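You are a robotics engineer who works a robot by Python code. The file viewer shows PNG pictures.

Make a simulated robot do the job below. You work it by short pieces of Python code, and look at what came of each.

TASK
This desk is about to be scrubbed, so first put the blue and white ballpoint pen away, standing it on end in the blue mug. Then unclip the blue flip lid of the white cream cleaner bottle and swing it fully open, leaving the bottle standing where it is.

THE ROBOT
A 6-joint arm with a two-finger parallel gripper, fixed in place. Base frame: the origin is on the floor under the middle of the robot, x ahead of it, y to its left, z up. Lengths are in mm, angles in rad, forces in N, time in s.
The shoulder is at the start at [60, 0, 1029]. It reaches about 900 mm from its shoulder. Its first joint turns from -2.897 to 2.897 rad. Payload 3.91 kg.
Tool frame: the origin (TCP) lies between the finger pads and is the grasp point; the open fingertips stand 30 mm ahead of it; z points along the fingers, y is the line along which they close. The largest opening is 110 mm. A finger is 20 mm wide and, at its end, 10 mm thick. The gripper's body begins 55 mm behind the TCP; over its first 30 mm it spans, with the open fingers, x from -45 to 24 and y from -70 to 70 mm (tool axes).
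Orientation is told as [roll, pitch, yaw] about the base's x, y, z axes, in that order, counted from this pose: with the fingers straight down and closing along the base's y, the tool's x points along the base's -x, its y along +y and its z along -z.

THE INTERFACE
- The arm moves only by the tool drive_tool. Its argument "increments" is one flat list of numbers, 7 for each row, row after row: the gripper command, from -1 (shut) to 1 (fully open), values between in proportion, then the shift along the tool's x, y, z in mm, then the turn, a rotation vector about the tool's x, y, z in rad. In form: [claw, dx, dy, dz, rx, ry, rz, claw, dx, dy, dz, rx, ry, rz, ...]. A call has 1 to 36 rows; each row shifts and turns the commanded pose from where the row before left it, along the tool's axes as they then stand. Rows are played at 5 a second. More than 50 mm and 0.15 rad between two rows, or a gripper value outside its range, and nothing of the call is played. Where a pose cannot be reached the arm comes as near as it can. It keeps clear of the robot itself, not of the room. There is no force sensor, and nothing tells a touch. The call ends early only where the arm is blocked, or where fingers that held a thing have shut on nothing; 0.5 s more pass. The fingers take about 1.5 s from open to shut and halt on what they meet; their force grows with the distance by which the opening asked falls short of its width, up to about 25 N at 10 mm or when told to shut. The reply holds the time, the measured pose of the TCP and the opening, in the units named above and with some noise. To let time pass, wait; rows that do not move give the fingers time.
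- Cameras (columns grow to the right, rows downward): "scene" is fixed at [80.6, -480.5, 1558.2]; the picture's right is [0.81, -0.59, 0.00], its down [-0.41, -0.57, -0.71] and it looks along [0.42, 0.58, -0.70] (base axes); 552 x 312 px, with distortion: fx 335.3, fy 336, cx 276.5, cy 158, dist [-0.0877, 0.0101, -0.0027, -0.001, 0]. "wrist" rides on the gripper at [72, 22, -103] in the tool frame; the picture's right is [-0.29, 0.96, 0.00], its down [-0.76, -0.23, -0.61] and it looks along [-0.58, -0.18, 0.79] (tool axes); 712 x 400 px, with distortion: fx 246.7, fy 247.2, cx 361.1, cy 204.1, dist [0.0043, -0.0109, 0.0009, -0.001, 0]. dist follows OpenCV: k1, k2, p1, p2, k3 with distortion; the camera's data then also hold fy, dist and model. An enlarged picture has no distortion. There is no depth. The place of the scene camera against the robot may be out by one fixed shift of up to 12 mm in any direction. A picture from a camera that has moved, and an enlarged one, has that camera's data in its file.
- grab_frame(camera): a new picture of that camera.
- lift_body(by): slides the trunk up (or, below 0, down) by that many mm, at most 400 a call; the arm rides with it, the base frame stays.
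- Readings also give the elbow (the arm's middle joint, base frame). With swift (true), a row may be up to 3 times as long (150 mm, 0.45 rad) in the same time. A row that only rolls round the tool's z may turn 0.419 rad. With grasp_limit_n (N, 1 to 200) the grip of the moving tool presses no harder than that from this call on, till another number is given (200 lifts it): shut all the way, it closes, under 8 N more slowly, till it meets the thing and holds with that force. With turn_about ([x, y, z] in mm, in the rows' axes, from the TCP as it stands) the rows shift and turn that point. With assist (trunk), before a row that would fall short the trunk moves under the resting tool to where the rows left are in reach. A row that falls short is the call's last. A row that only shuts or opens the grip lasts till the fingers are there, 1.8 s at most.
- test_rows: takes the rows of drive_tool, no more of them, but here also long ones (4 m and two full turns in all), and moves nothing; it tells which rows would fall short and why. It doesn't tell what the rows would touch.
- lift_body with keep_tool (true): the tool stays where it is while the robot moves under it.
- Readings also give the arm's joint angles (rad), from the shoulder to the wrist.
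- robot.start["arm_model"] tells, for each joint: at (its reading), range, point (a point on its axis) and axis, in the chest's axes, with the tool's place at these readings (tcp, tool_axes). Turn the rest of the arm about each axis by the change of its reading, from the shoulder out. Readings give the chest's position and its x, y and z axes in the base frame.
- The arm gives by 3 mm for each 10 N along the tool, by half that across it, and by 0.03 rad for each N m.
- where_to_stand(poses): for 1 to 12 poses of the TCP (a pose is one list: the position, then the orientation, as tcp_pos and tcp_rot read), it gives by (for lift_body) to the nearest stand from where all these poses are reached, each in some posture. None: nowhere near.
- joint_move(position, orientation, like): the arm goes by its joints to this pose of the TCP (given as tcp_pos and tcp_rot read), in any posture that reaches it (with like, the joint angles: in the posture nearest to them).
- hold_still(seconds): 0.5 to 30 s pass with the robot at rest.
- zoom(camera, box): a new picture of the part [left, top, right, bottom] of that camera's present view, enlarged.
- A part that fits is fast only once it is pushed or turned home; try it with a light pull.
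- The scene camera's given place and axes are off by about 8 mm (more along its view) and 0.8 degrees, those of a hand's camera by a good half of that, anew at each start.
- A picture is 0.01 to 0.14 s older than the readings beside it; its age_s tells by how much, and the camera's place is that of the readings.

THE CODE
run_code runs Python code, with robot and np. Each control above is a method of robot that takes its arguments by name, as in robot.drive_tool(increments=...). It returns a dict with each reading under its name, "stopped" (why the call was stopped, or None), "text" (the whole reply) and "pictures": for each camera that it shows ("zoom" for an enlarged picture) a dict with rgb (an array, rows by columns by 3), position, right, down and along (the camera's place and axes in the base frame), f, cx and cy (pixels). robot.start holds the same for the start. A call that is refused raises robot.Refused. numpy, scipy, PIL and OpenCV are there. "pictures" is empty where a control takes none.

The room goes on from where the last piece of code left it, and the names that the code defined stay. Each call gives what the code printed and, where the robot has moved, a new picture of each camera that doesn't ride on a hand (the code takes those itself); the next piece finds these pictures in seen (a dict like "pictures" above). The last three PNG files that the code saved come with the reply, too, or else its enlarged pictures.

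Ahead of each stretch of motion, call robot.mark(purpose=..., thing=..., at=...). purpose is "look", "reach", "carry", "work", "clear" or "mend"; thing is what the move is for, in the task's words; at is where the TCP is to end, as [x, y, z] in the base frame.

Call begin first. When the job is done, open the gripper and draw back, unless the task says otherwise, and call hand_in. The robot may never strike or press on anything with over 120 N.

Request:
begin()

```text
The code runs in /workdir/runs/start0.
time: 0.0
tcp_pos: [403.1, 165.7, 1154.9]
tcp_rot: [0.0, 0.001, 0.0]
opening: 109.9
joint angles: [-0.45, 0.206, 0.0, 1.368, 0.0, 1.566, 0.45]
elbow: [99.0, 19.4, 1393.0]
trunk travel left (down, up): [-469.0, 121.0]
chest position: [0.3, 1.1, 1028.6]
chest axes: [[1.0, 0.0, -0.0003], [0.0, 1.0, -0.0007], [0.0003, 0.0007, 1.0]]
at 0 s; pictures: scene
```

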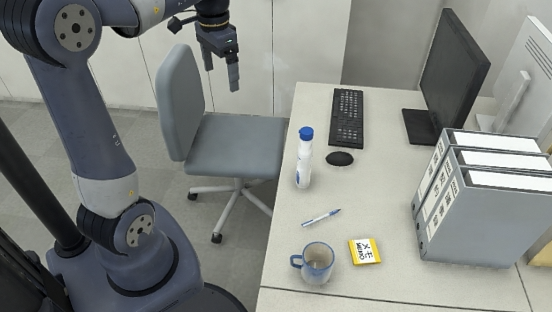

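```python
import json
from PIL import Image
print({k:v for k,v in robot.start.items() if k not in('pictures',)})
p=robot.start['pictures']['scene']
print({k:v for k,v in p.items() if k!='rgb'})
def save(p,name):
    Image.fromarray(np.asarray(p['rgb']).astype(np.uint8)).save(name)
z1=robot.zoom(camera='scene',box=[270,110,362,202])['pictures']['zoom']; save(z1,'z1.png')
z2=robot.zoom(camera='scene',box=[270,195,372,297])['pictures']['zoom']; save(z2,'z2.png')
w=robot.grab_frame(camera='wrist')['pictures']['wrist']; save(w,'w.png')
for q in (z1,z2,w): print({k:v for k,v in q.items() if k!='rgb'}, q['rgb'].shape)
```

```text
{'stopped': None, 'text': 'time: 0.0\ntcp_pos: [403.1, 165.7, 1154.9]\ntcp_rot: [0.0, 0.001, 0.0]\nopening: 109.9\njoint angles: [-0.45, 0.206, 0.0, 1.368, 0.0, 1.566, 0.45]\nelbow: [99.0, 19.4, 1393.0]\ntrunk travel left (down, up): [-469.0, 121.0]\nchest position: [0.3, 1.1, 1028.6]\nchest axes: [[1.0, 0.0, -0.0003], [0.0, 1.0, -0.0007], [0.0003, 0.0007, 1.0]]', 'time': 0.0, 'tcp_pos': [403.1, 165.7, 1154.9], 'tcp_rot': [0.0, 0.001, 0.0], 'opening': 109.9, 'joint angles': [-0.45, 0.206, 0.0, 1.368, 0.0, 1.566, 0.45], 'elbow': [99.0, 19.4, 1393.0], 'trunk travel left (down, up)': [-469.0, 121.0], 'chest position': [0.3, 1.1, 1028.6], 'chest axes': [[1.0, 0.0, -0.0003], [0.0, 1.0, -0.0007], [0.0003, 0.0007, 1.0]], 'arm_model': {'at': [-0.45082, 0.20612, 0.0, 1.36904, 0.0, 1.56643, 0.45082], 'range': [[-2.86234, 2.86234], [-1.46608, 2.05949], [0.0, 0.0], [0.03491, 2.6529], [-2.86234, 2.86234], [-2.00713, 2.00713], [-3.00197, 3.00197]], 'point': [[59.7, -0.6, -165.4], [59.7, -0.8, 0.2], [79.7, 8.9, 107.1], [100.2, 18.6, 362.6], [196.8, 65.4, 332.2], [402.5, 165.0, 331.4], [402.5, 165.0, 261.4]], 'axis': [[0.0003, 0.0007, -1.0], [-0.4356, 0.9001, 0.0005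], [0.0, 0.0, 0.0], [-0.4356, 0.9001, 0.0005], [0.9001, 0.4356, -0.0038], [-0.4356, 0.9001, 0.0004], [0.0004, 0.0007, -1.0]], 'slides': [False, False, False, False, False, False, False], 'tcp': [402.6, 165.1, 126.4], 'tool_axes': [[-1.0, 0.0, -0.0004], [0.0, 1.0, 0.0007], [0.0004, 0.0007, -1.0]]}}
{'position': array([  80.6, -480.5, 1558.2]), 'right': array([ 0.8072, -0.5903,  0.    ]), 'down': array([-0.4137, -0.5657, -0.7134]), 'along': array([ 0.4211,  0.5758, -0.7008]), 'f': 335.3, 'cx': 276.5, 'cy': 158.0, 'fy': 336.0, 'dist': array([-0.0877,  0.0101, -0.0027, -0.001 ,  0.    ]), 'model': 'radial', 'age_s': 0.036}
{'position': array([  80.6, -480.5, 1558.2]), 'right': array([ 0.8072, -0.5903,  0.    ]), 'down': array([-0.4137, -0.5657, -0.7134]), 'along': array([ 0.4211,  0.5758, -0.7008]), 'f': 1139.2, 'cx': 140.4, 'cy': 163.7, 'age_s': 0.036} (315, 552, 3)
{'position': array([  80.6, -480.5, 1558.2]), 'right': array([ 0.8072, -0.5903,  0.    ]), 'down': array([-0.4137, -0.5657, -0.7134]), 'along': array([ 0.4211,  0.5758, -0.7008]), 'f': 998.5, 'cx': 139.7, 'cy': -110.3, 'age_s': 0.036} (315, 552, 3)
{'position': array([ 330.9,  188.8, 1255.7]), 'right': array([ 2.895e-01,  9.572e-01, -7.000e-04]), 'down': array([ 0.7604, -0.2296,  0.6076]), 'along': array([ 0.5813, -0.1764, -0.7944]), 'f': 246.7, 'cx': 361.1, 'cy': 204.1, 'fy': 247.2, 'dist': array([ 0.0043, -0.0109,  0.0009, -0.001 ,  0.    ]), 'model': 'radial', 'age_s': 0.033} (400, 712, 3)
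at 0 s; pictures: z1.png, z2.png, w.png
```

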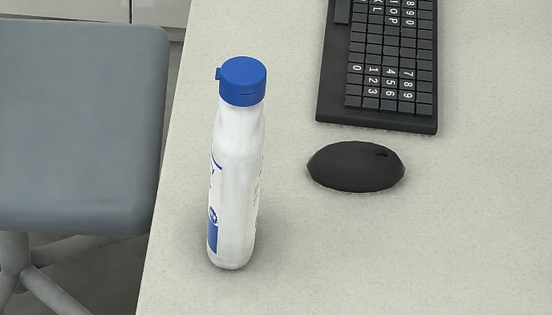

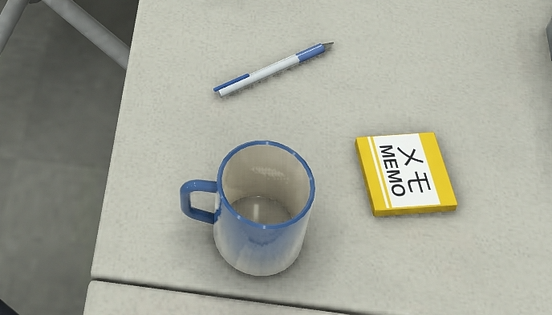

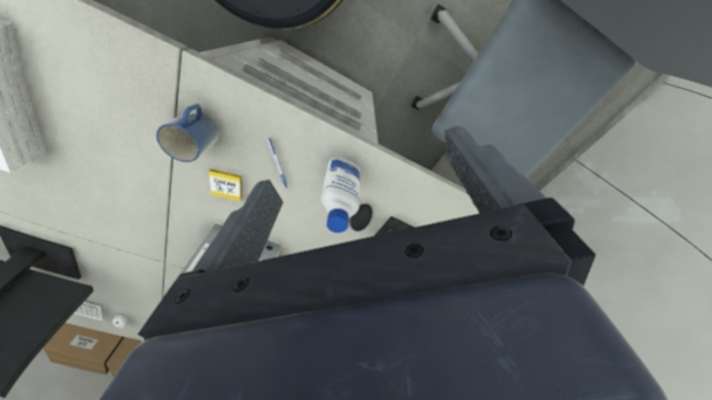

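```python
import cv2
def zoom(cam,box,name=None,scale=2):
    q=robot.zoom(camera=cam,box=box)['pictures']['zoom']
    if name:
        im=Image.fromarray(np.asarray(q['rgb']).astype(np.uint8))
        im.resize((im.width*scale,im.height*scale),Image.LANCZOS).save(name)
    q['scale']=scale
    return q
def ray(q,u,v,scaled=True):
    s=q.get('scale',1) if scaled else 1
    u=(u+0.5)/s-0.5; v=(v+0.5)/s-0.5
    if 'dist' in q:
        K=np.array([[q['f'],0,q['cx']],[0,q['fy'],q['cy']],[0,0,1]])
        x,y=cv2.undistortPoints(np.array([[[u,v]]],float),K,np.array(q['dist'],float))[0,0]
    else:
        x=(u-q['cx'])/q['f']; y=(v-q['cy'])/q['f']
    d=np.array(q['along'])+x*np.array(q['right'])+y*np.array(q['down'])
    return np.array(q['position'],float),d/np.linalg.norm(d)
def tri(*rays):
    A=np.zeros((3,3));b=np.zeros(3)
    for o,d in rays:
        M=np.eye(3)-np.outer(d,d);A+=M;b+=M@o
    P=np.linalg.solve(A,b)
    return P,[round(float(np.linalg.norm(np.cross(P-o,d))),1) for o,d in rays]
def onz(r,z):
    o,d=r; return o+d*(z-o[2])/d[2]
def proj(q,P):
    s=q.get('scale',1)
    P=np.array(P,float)-q['position']
    x=P@q['right']/(P@q['along']);y=P@q['down']/(P@q['along'])
    if 'dist' in q:
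        k1,k2,p1,p2,k3=q['dist'];r2=x*x+y*y;c=1+k1*r2+k2*r2*r2
        x,y=x*c+2*p1*x*y+p2*(r2+2*x*x),y*c+p1*(r2+2*y*y)+2*p2*x*y
    return np.array([(q['cx']+q['f']*x+.5)*s-.5,(q['cy']+q.get('fy',q['f'])*y+.5)*s-.5])
np.set_printoptions(precision=3,suppress=True)
wa=zoom('wrist',[140,90,320,210],'a.png')
wb=zoom('wrist',[290,150,400,240],'b.png')
sc=zoom('scene',[284,118,328,150],'c.png')
for q in (wa,wb,sc): print({k:v for k,v in q.items() if k!='rgb'}, q['rgb'].shape)
```

```text
{'position': array([ 330.9,  188.8, 1255.7]), 'right': array([ 0.289,  0.957, -0.001]), 'down': array([ 0.76 , -0.23 ,  0.608]), 'along': array([ 0.581, -0.176, -0.794]), 'f': 812.7, 'cx': 789.6, 'cy': 378.3, 'age_s': 0.033, 'scale': 2} (398, 712, 3)
{'position': array([ 330.9,  188.8, 1255.7]), 'right': array([ 0.289,  0.957, -0.001]), 'down': array([ 0.76 , -0.23 ,  0.608]), 'along': array([ 0.581, -0.176, -0.794]), 'f': 1092.6, 'cx': 426.9, 'cy': 239.1, 'age_s': 0.033, 'scale': 2} (398, 712, 3)
{'position': array([  80.6, -480.5, 1558.2]), 'right': array([ 0.807, -0.59 ,  0.   ]), 'down': array([-0.414, -0.566, -0.713]), 'along': array([ 0.421,  0.576, -0.701]), 'f': 3291.5, 'cx': -14.6, 'cy': 392.8, 'age_s': 0.036, 'scale': 2} (315, 552, 3)
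at 0 s; pictures: a.png, b.png, c.png
```

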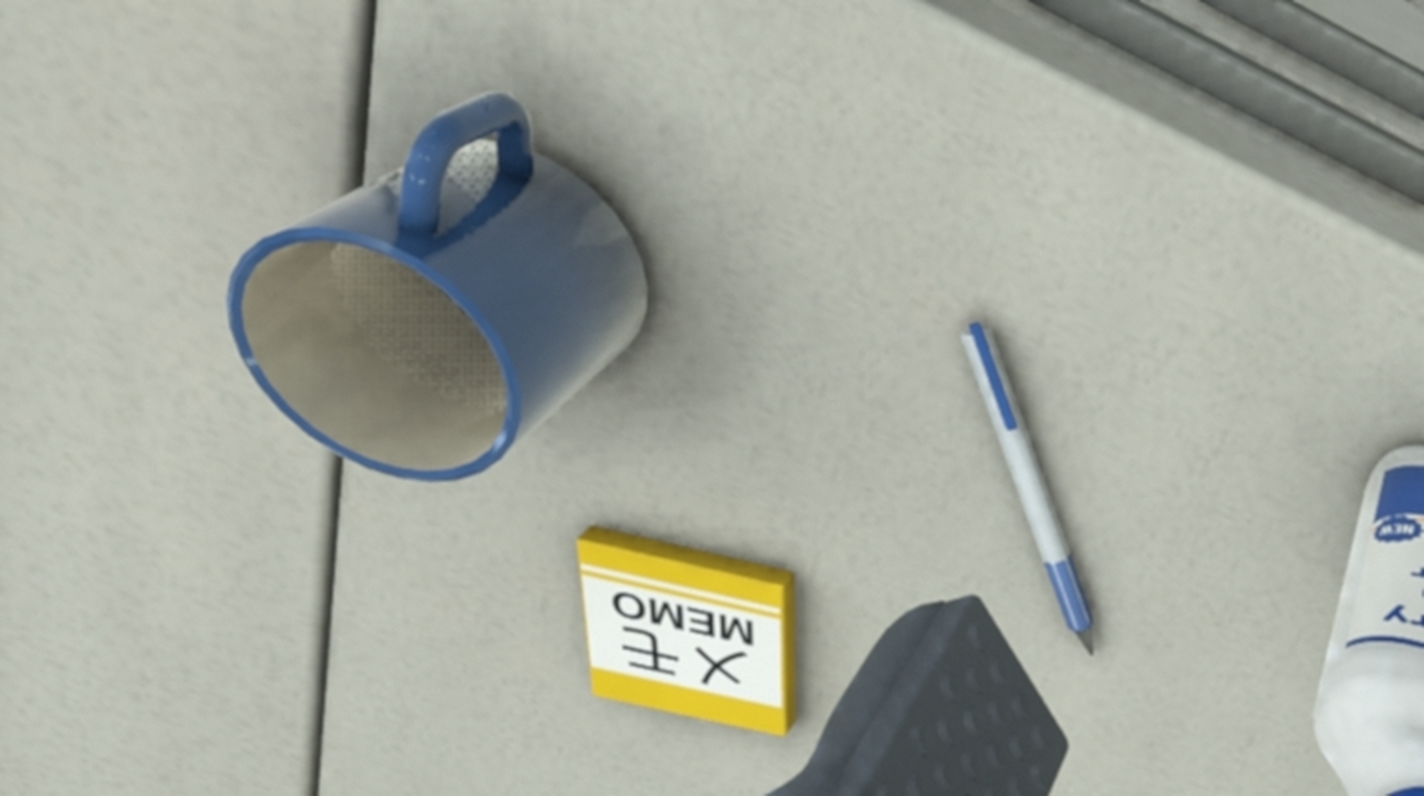

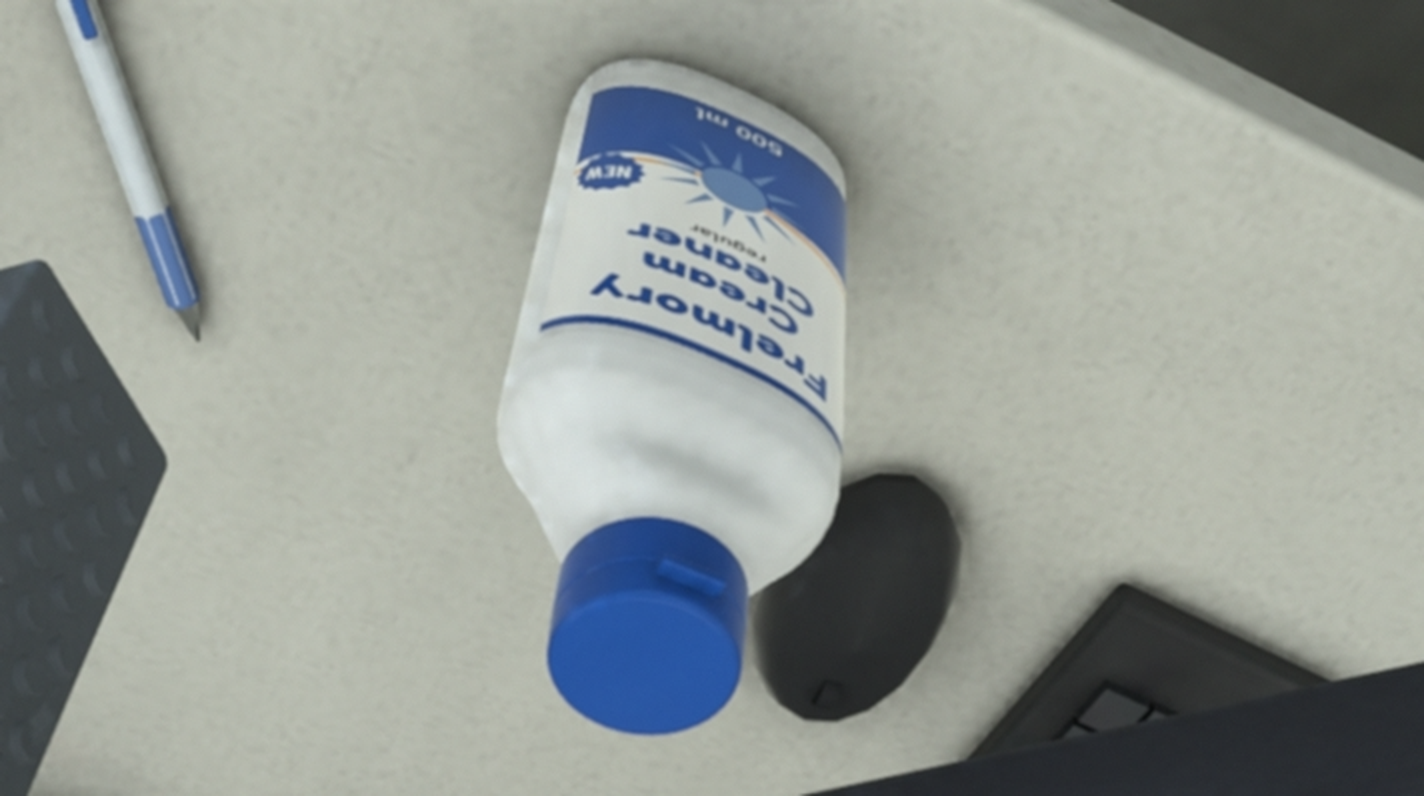

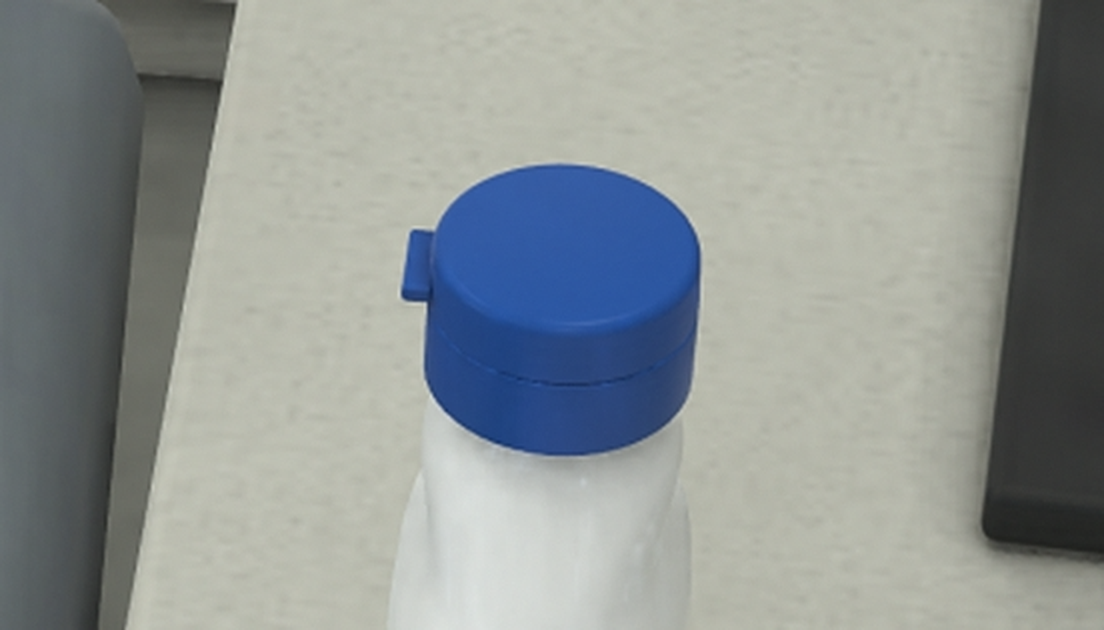

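```python
sa=zoom('scene',[292,200,352,236],'a.png')
sb=zoom('scene',[284,230,388,292],'b.png')
sd=zoom('scene',[280,120,330,195],'c.png',scale=3)
print('cap top',tri(ray(sc,567,247),ray(wb,645,664)))
print('pen tip',tri(ray(z2,333,42),ray(wa,1092,653)))
print('pen end',tri(ray(z2,217,93),ray(wa,970,331)))
print('tab',tri(ray(sc,412,232),ray(wb,724,586)),tri(ray(sc,403,293),ray(wb,661,563)))
```

```text
cap top (array([590.618,  67.289, 940.652]), [1.9, 1.9])
pen tip (array([611.028, -95.082, 727.347]), [2.3, 2.3])
pen end (array([477.751, -73.015, 727.304]), [4.6, 4.6])
tab (array([578.48 ,  87.229, 936.775]), [2.6, 2.6]) (array([569.471,  77.67 , 936.393]), [3.0, 3.0])
at 0 s; pictures: a.png, b.png, c.png
```

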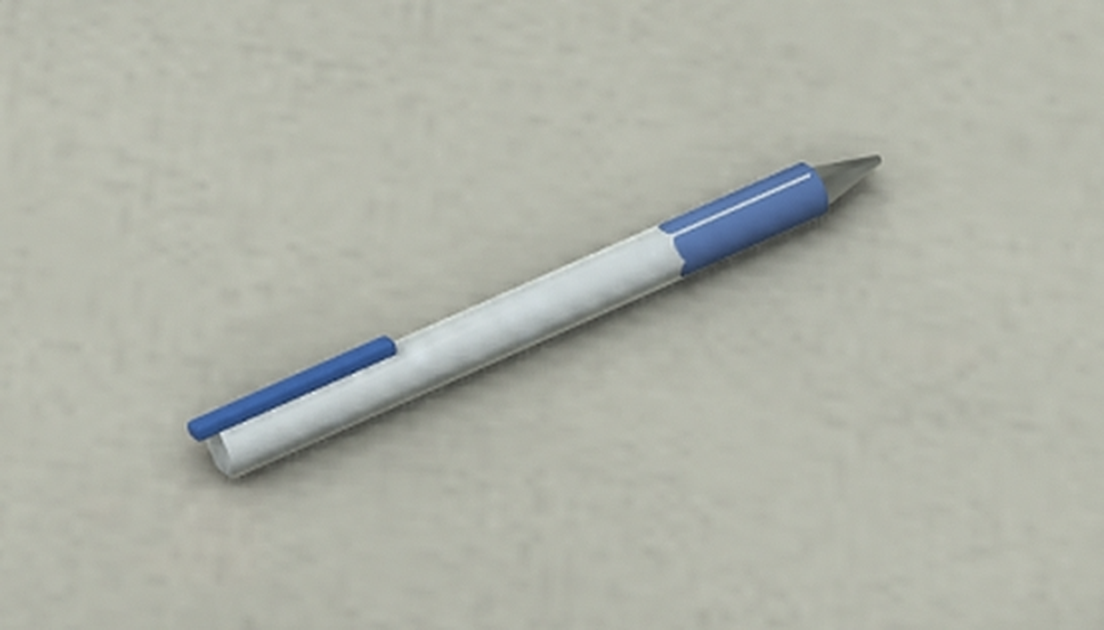

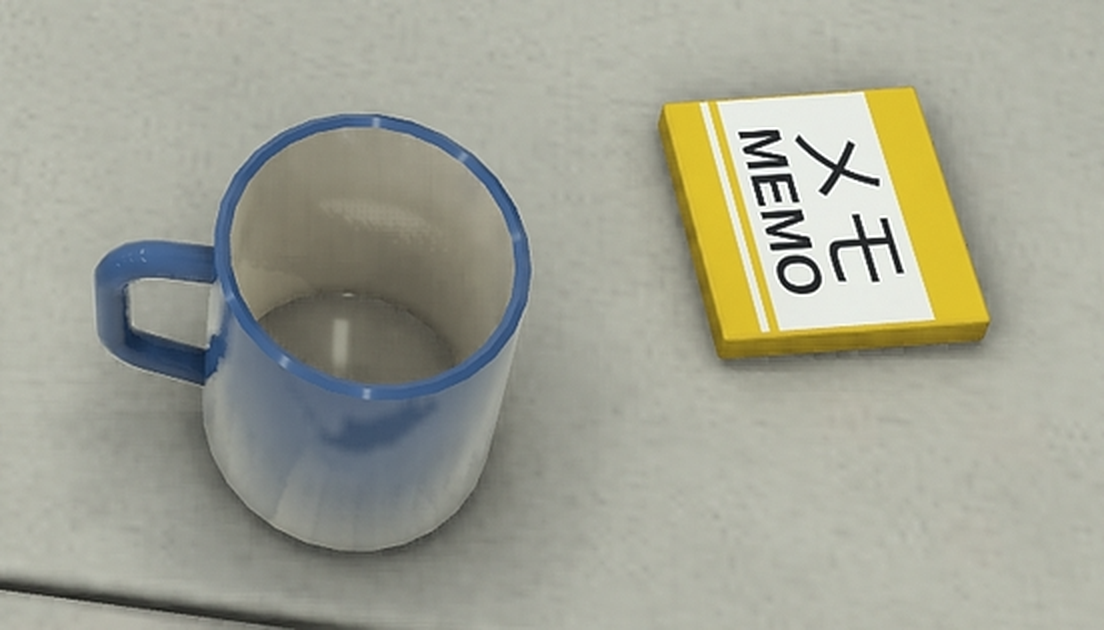

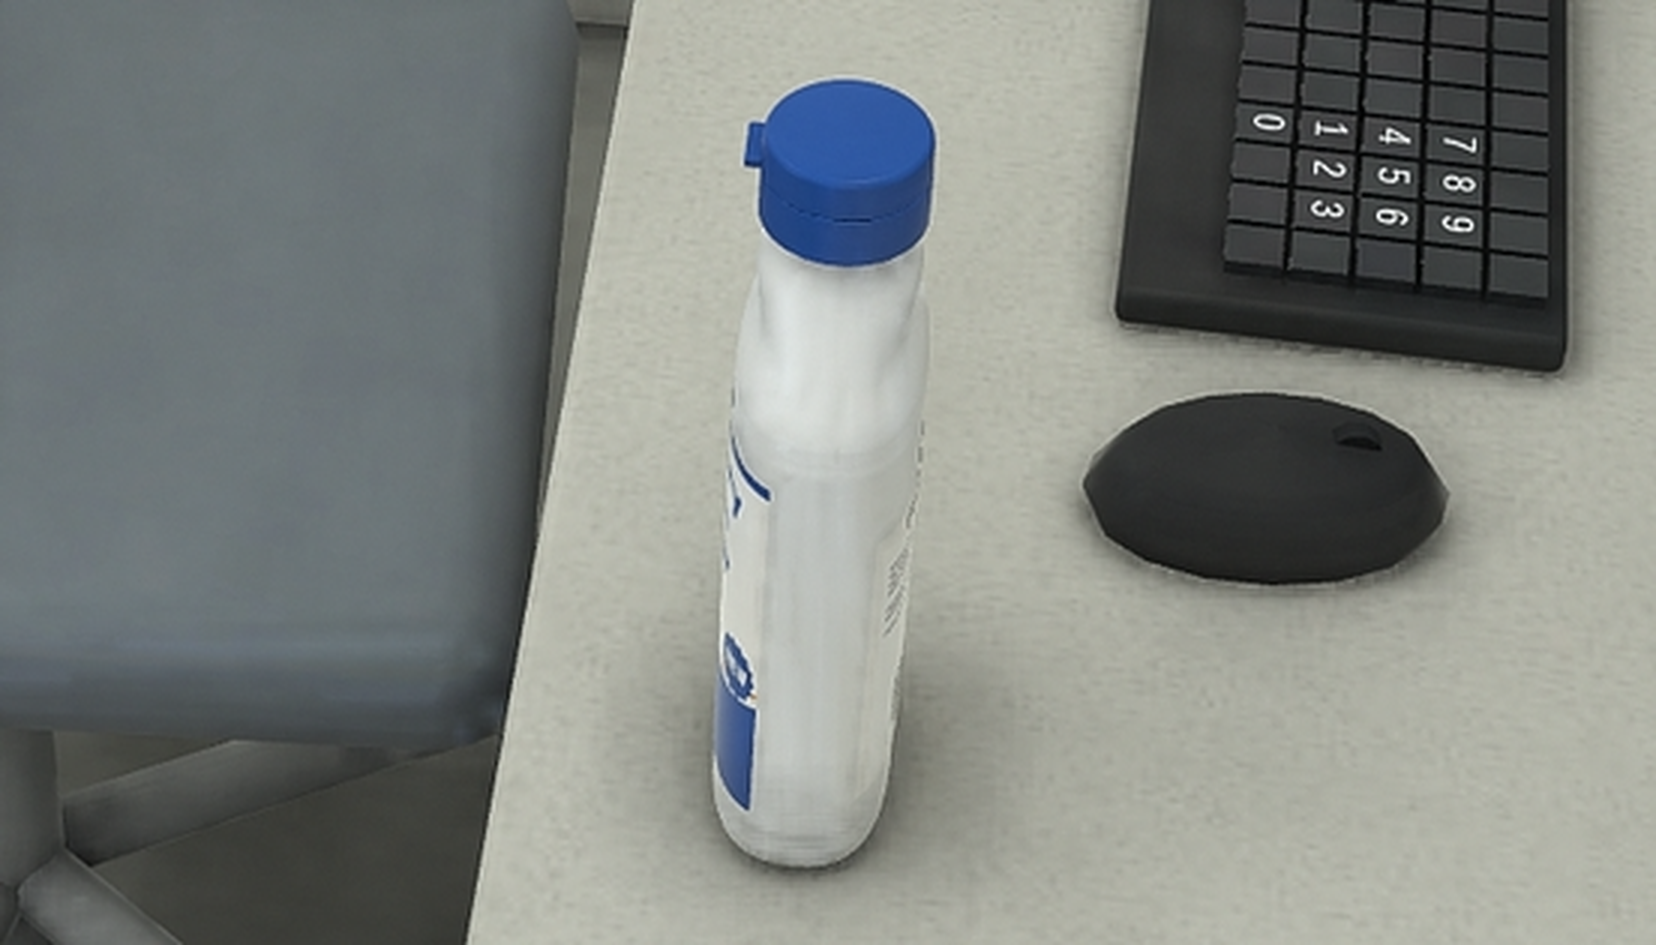

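```python
print('pen tip',tri(ray(sa,881,159),ray(wa,1092,653)))
print('pen end',tri(ray(sa,219,455),ray(wa,973,333)))
print('mug rim',tri(ray(sb,373,256),ray(wa,375,354)))
for a,b in [((665,103),(785,573)),((913,88),(785,734)),((989,322),(593,693)),((724,339),(578,540))]:
    print('memo',tri(ray(sb,*a),ray(wa,*b)))
P,_=tri(ray(sb,373,256),ray(wa,375,354))
for uv in [(215,256),(530,256),(373,113),(370,399)]: print(onz(ray(sb,*uv),P[2]))
sfull=robot.start['pictures']['scene']
for n,uv in dict(b1=(421,259),b2=(411,205),b3=(513,268),mouse=(340,160),kb=(328,146),kb2=(363,150),e1=(260,287),e2=(296,83),mon=(410,146)).items(): print(n,onz(ray(sfull,*uv),722))
for z in (1000,1030,1040): print(onz(ray(sfull,462,190),z),onz(ray(sfull,443,128),z))
print(onz(ray(sc,433,250),940),onz(ray(sc,700,250),940))
```

```text
pen tip (array([611.665, -95.648, 726.359]), [2.2, 2.2])
pen end (array([479.435, -73.674, 724.754]), [4.5, 4.5])
mug rim (array([ 413.801, -204.732,  806.211]), [1.9, 1.9])
memo (array([ 547.578, -189.454,  728.193]), [0.5, 0.5])
memo (array([ 610.147, -229.785,  731.012]), [1.0, 1.0])
memo (array([ 571.748, -292.617,  729.021]), [0.9, 0.9])
memo (array([ 509.927, -252.783,  729.094]), [2.2, 2.2])
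[ 379.076 -180.708  806.211]
[ 444.246 -228.367  806.211]
[ 439.403 -173.194  806.211]
[ 385.384 -233.482  806.211]
b1 [ 670.935 -354.611  722.   ]
b2 [ 801.171 -216.129  722.   ]
b3 [ 856.552 -537.543  722.   ]
mouse [758.964  65.182 722.   ]
kb [774.225 144.964 722.   ]
kb2 [863.871  52.592 722.   ]
e1 [ 267.95  -152.263  722.   ]
e2 [947.367 551.76  722.   ]
mon [1024.53   -37.923  722.   ]
[ 688.892 -348.194 1000.   ] [ 843.326 -193.696 1000.   ]
[ 656.2   -355.304 1030.   ] [ 802.334 -209.11  1030.   ]
[ 645.302 -357.675 1040.   ] [ 788.67  -214.248 1040.   ]
[572.507  77.838 940.   ] [603.998  54.809 940.   ]
at 0 s; pictures: none, as the robot has not moved
```

```python
from scipy.spatial.transform import Rotation as Rot, Slerp
from scipy.optimize import least_squares
R0=np.diag([-1.,1,-1])
def R_of(rpy): return Rot.from_euler('xyz',rpy).as_matrix()@R0
def rpy_of(R): return Rot.from_matrix(R@R0).as_euler('xyz')
def rv(ax,a): ax=np.array(ax,float); return Rot.from_rotvec(ax/np.linalg.norm(ax)*a).as_matrix()
am=robot.start['arm_model']
def fk(q,chest=(0.3,1.1,1028.6)):
    R=np.eye(3);t=np.zeros(3);pts=[]
    for i in range(7):
        p=np.array(am['point'][i]);pts.append(R@p+t+chest)
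        if i==2: continue
        Ri=rv(am['axis'][i],q[i]-am['at'][i]); t=t+R@(p-Ri@p);R=R@Ri
    return R@np.array(am['tcp'])+t+chest,R@np.array(am['tool_axes']).T,pts
def ik(P,R,q0,chest=(0.3,1.1,1028.6)):
    def f(q):
        p,r,_=fk(q,chest);return np.r_[p-P,200*Rot.from_matrix(r.T@R).as_rotvec(),q[2]]
    s=least_squares(f,q0);return s.x,s.cost
q0=np.array(am['at'])
yaw=np.arctan2(-22,132.2)
for a in (30,35,40):
    Rg=R_of([0,-np.radians(a),yaw]); q,c=ik(np.array([505,-78,745]),Rg,q0);print(a,Rg[:,2],q,c)
    for yw in (yaw,0.3,0.8):
        Rf=R_of([0,np.radians(90-a),yw]); q2,c=ik(np.array([432,-208,840]),Rf,q);print('  ',Rf[:,2],q2,c,fk(q2)[2][5])
g=zoom('scene',[150,0,270,100],'a.png')
print(proj(g,w['position']),proj(g,[403.1,165.7-55,1124.9]),proj(g,[403.1,165.7+55,1124.9]))
wf=zoom('wrist',[160,90,600,330],'b.png')
for s in (-55,55):
  for x in (-10,10): print(proj(wf,[403.1+x,165.7+s,1124.9]))
```

```text
30 [ 0.493 -0.082 -0.866] [ 0.177  0.988 -0.     1.88  -0.022 -0.25   0.01 ] 2.0970807802809353e-26
   [-0.854  0.142 -0.5  ] [ 0.41   1.28   0.     0.909 -0.231  1.977 -0.216] 2.5640213856992978e-26 [ 607.133 -237.129  942.495]
   [-0.827 -0.256 -0.5  ] [ 0.28   1.209 -0.     1.077 -0.509  1.791 -0.437] 1.5565493387700087e-22 [ 601.609 -155.53   942.492]
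   [-0.603 -0.621 -0.5  ] [ 0.162  1.101 -0.     1.348 -0.793  1.502 -0.552] 5.0727346895958816e-26 [555.696 -80.642 942.491]
35 [ 0.566 -0.094 -0.819] [ 0.178  1.011 -0.     1.918 -0.017 -0.397  0.005] 4.234442945180704e-26
   [-0.808  0.134 -0.574] [ 0.413  1.229  0.     0.97  -0.214  1.882 -0.21 ] 3.764345823832131e-26 [ 597.654 -235.551  957.578]
   [-0.783 -0.242 -0.574] [ 0.29   1.162 -0.     1.126 -0.478  1.708 -0.436] 4.4946148198712374e-27 [ 592.43  -158.369  957.575]
   [-0.571 -0.588 -0.574] [ 0.178  1.059  0.     1.38  -0.757  1.429 -0.572] 2.976355871514084e-24 [549.002 -87.536 957.575]
40 [ 0.634 -0.106 -0.766] [ 0.178  1.041  0.     1.949 -0.015 -0.546  0.003] 5.45217300982546e-26
   [-0.756  0.126 -0.643] [ 0.418  1.177 -0.     1.032 -0.198  1.785 -0.207] 2.5537374770494232e-26 [ 586.915 -233.764  971.767]
   [-0.732 -0.226 -0.643] [ 0.301  1.116  0.     1.175 -0.449  1.623 -0.439] 4.473128579355274e-26 [ 582.03  -161.586  971.764]
   [-0.534 -0.55  -0.643] [ 0.196  1.018 -0.     1.411 -0.719  1.355 -0.596] 8.71738695068389e-27 [541.419 -95.346 971.763]
[408.339 211.192] [734.784 566.981] [595.96 448.35]
[355.779 306.655]
[403.926 384.501]
[933.247 147.482]
[941.827 248.34 ]
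at 0 s; pictures: a.png, b.png
```

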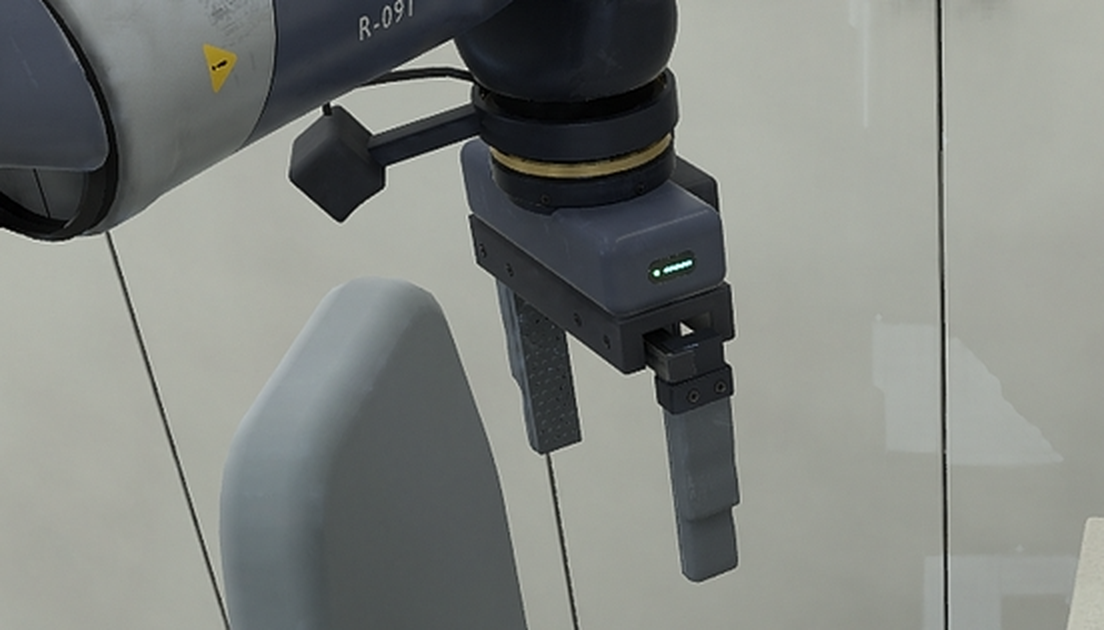

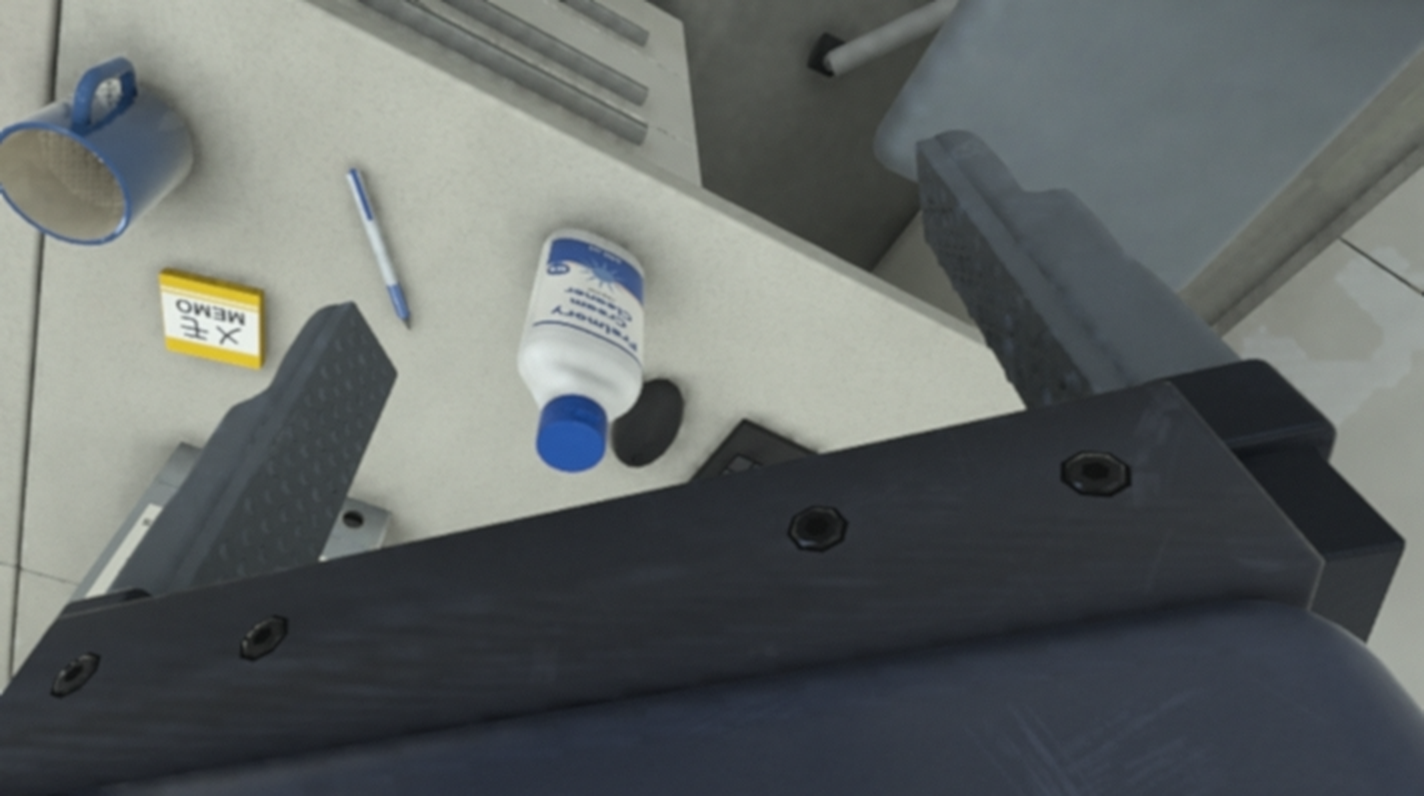

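```python
state={'P':np.array(robot.start['tcp_pos']),'R':R_of(robot.start['tcp_rot']),'c':1.0}
views=[]
def claw(op): return float(np.clip(op/55-1,-1,1))
def rows_from(poses,P=None,R=None):
    P=state['P'] if P is None else P; R=state['R'] if R is None else R
    out=[]
    for p,r,c in poses:
        out+= [c,*(R.T@(p-P)),*Rot.from_matrix(R.T@r).as_rotvec()]; P,R=p,r
    return [float(x) for x in out]
def ease(t): return 0.5*t+0.5*(3*t*t-2*t**3)
def bez(pts,t):
    pts=[np.array(p,float) for p in pts]
    while len(pts)>1: pts=[a*(1-t)+b*t for a,b in zip(pts,pts[1:])]
    return pts[0]
def seg(P1,R1,c1,n,via=(),P0=None,Ra=None,c0=None,rs=(0,1)):
    P0=state['P'] if P0 is None else P0; Ra=state['R'] if Ra is None else Ra; c0=state['c'] if c0 is None else c0
    sl=Slerp([0,1],Rot.from_matrix([Ra,R1]));out=[]
    for i in range(1,n+1):
        t=ease(i/n); tr=ease(float(np.clip((i/n-rs[0])/(rs[1]-rs[0]),0,1)))
        out.append((bez([P0,*via,P1],t),sl(min(tr,1)).as_matrix(),c0+(c1-c0)*min(1,1.5*i/n)))
    return out
def play(poses,**kw):
    r=robot.drive_tool(increments=rows_from(poses),**kw)
    state['P'],state['R'],state['c']=poses[-1]
    print('stopped',r['stopped'],'t',r['time'],'pos',r['tcp_pos'],'rot',r['tcp_rot'],'open',r['opening'],'q',r['joint angles'],'chest',r['chest position'])
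    print('cmd',state['P'],rpy_of(state['R']))
    state['last']=r
    return r
Rg=R_of([0,-np.radians(35),yaw])
e=np.array([np.cos(yaw),np.sin(yaw),0])
Pg0=np.array([521,-80,721.])-Rg@np.array([10,0,30])
Ppre=Pg0+np.array([-25,4,65])
poses=seg(Ppre,Rg,claw(44),14,via=[[425,-50,1000]])
print(Ppre,robot.test_rows(increments=rows_from(poses))['text'])
robot.mark(purpose='reach',thing='blue and white ballpoint pen',at=[float(x) for x in Pg0])
r=play(poses)
print(r['pictures'].keys())
w1=robot.grab_frame(camera='wrist')['pictures']['wrist']; save(w1,'w.png')
```

```text
[487.107 -74.52  816.31 ] every row is in reach
stopped None t 3.9 pos [487.0, -74.7, 817.1] rot [-0.002, -0.608, -0.16] open 43.7 q [0.176, 0.766, 0.0, 2.033, -0.033, -0.267, 0.016] chest [0.7, 0.6, 1028.6]
cmd [487.107 -74.52  816.31 ] [-0.    -0.611 -0.165]
dict_keys([])
at 4 s; pictures: scene, w.png
```

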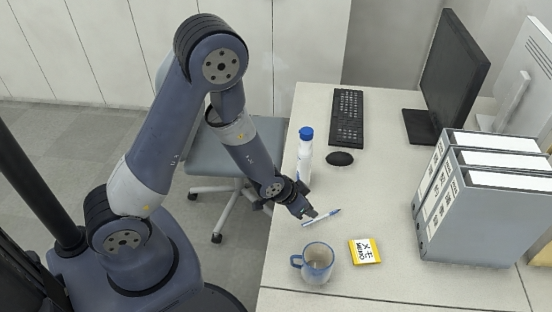

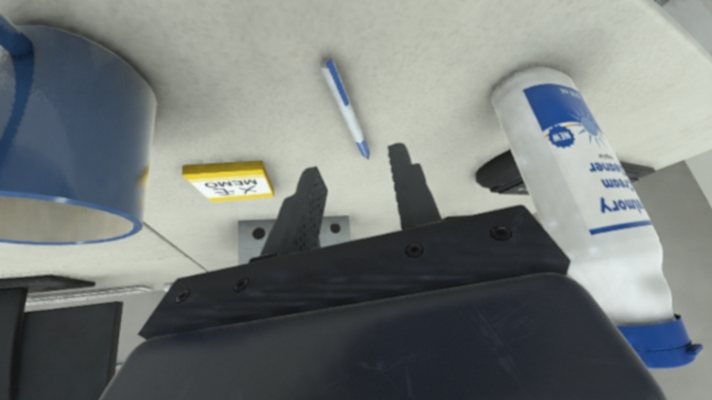

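```python
w1a=zoom('wrist',[260,40,460,210],'a.png')
w1b=zoom('wrist',[160,140,360,250],'b.png')
s1=zoom('scene',[270,180,350,232],'c.png')
```

```text
at 4 s; pictures: a.png, b.png, c.png
```

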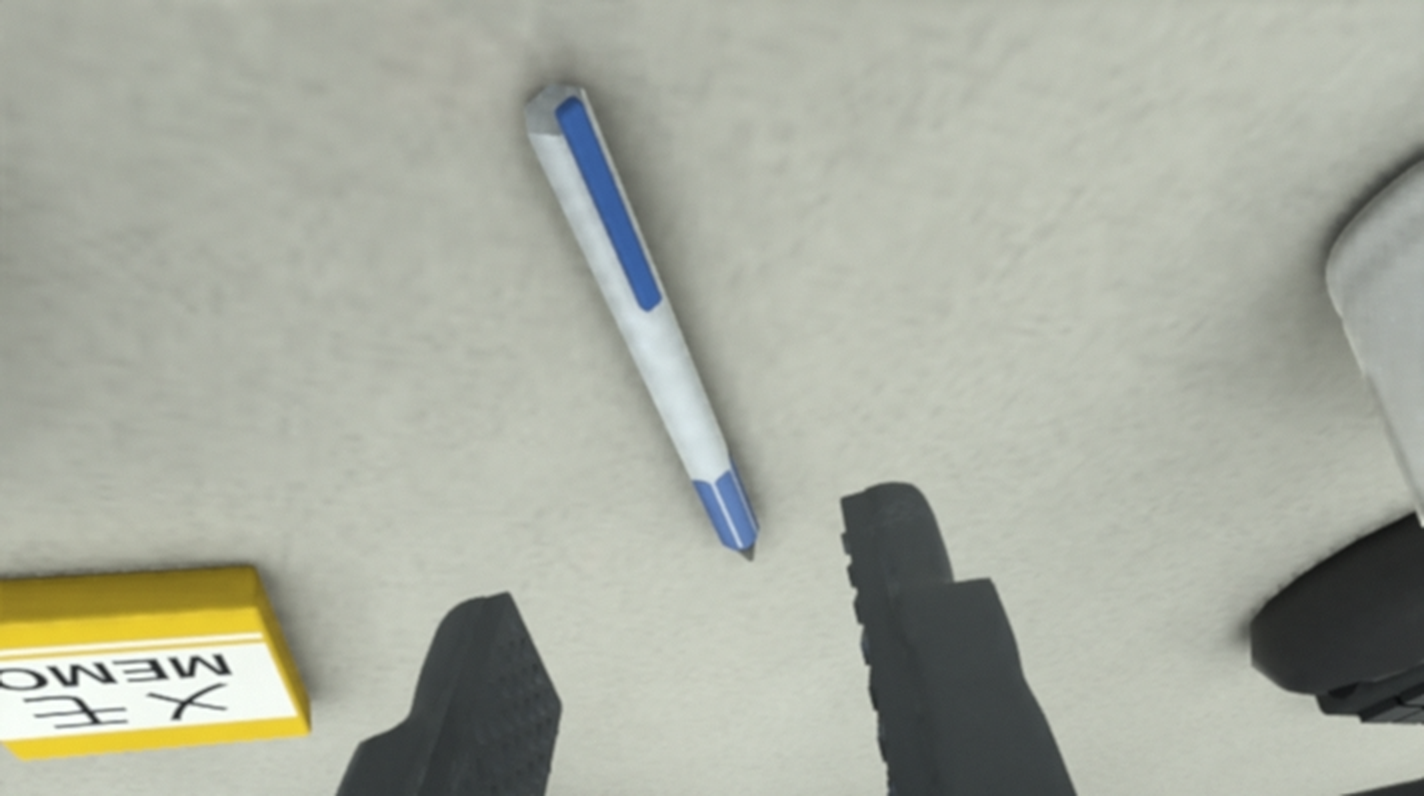

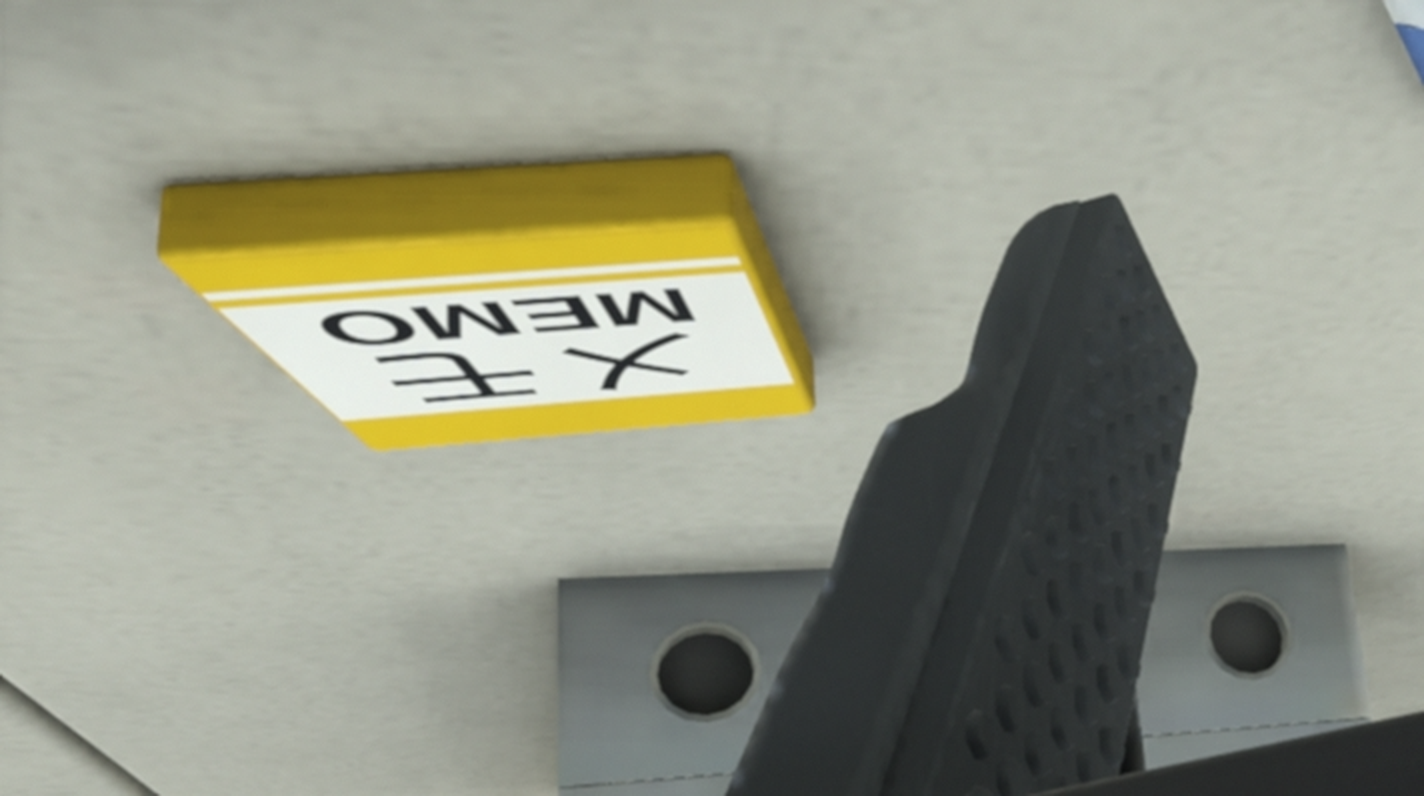

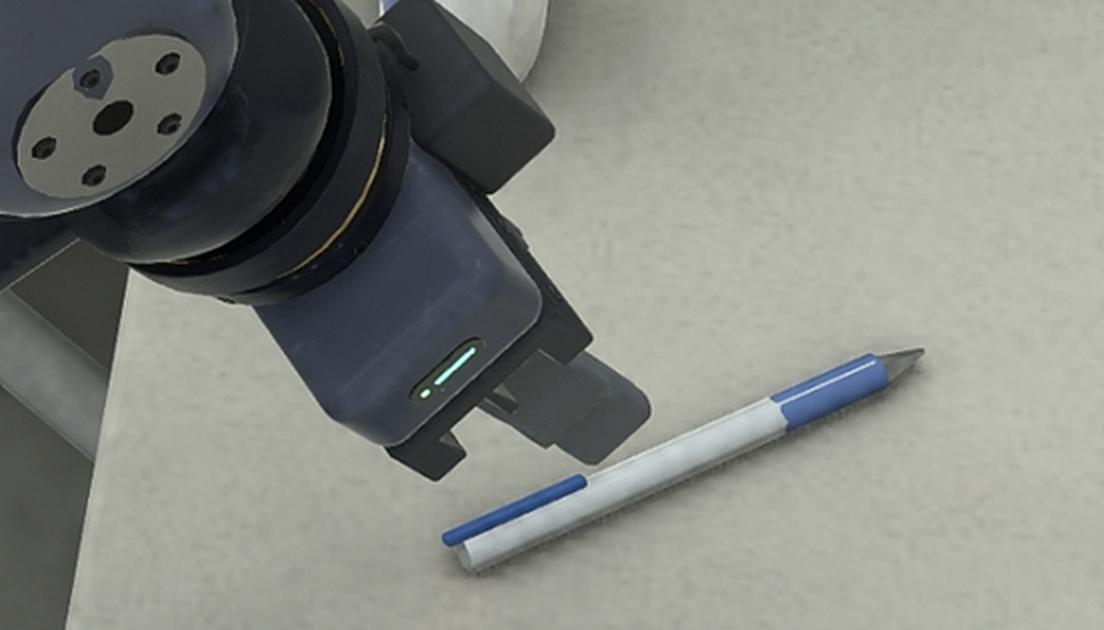

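```python
w1c=zoom('wrist',[610,300,712,385],'a.png')
w1d=zoom('wrist',[470,55,700,250],'b.png')
w1e=zoom('wrist',[0,10,200,260],'c.png')
```

```text
at 4 s; pictures: a.png, b.png, c.png
```

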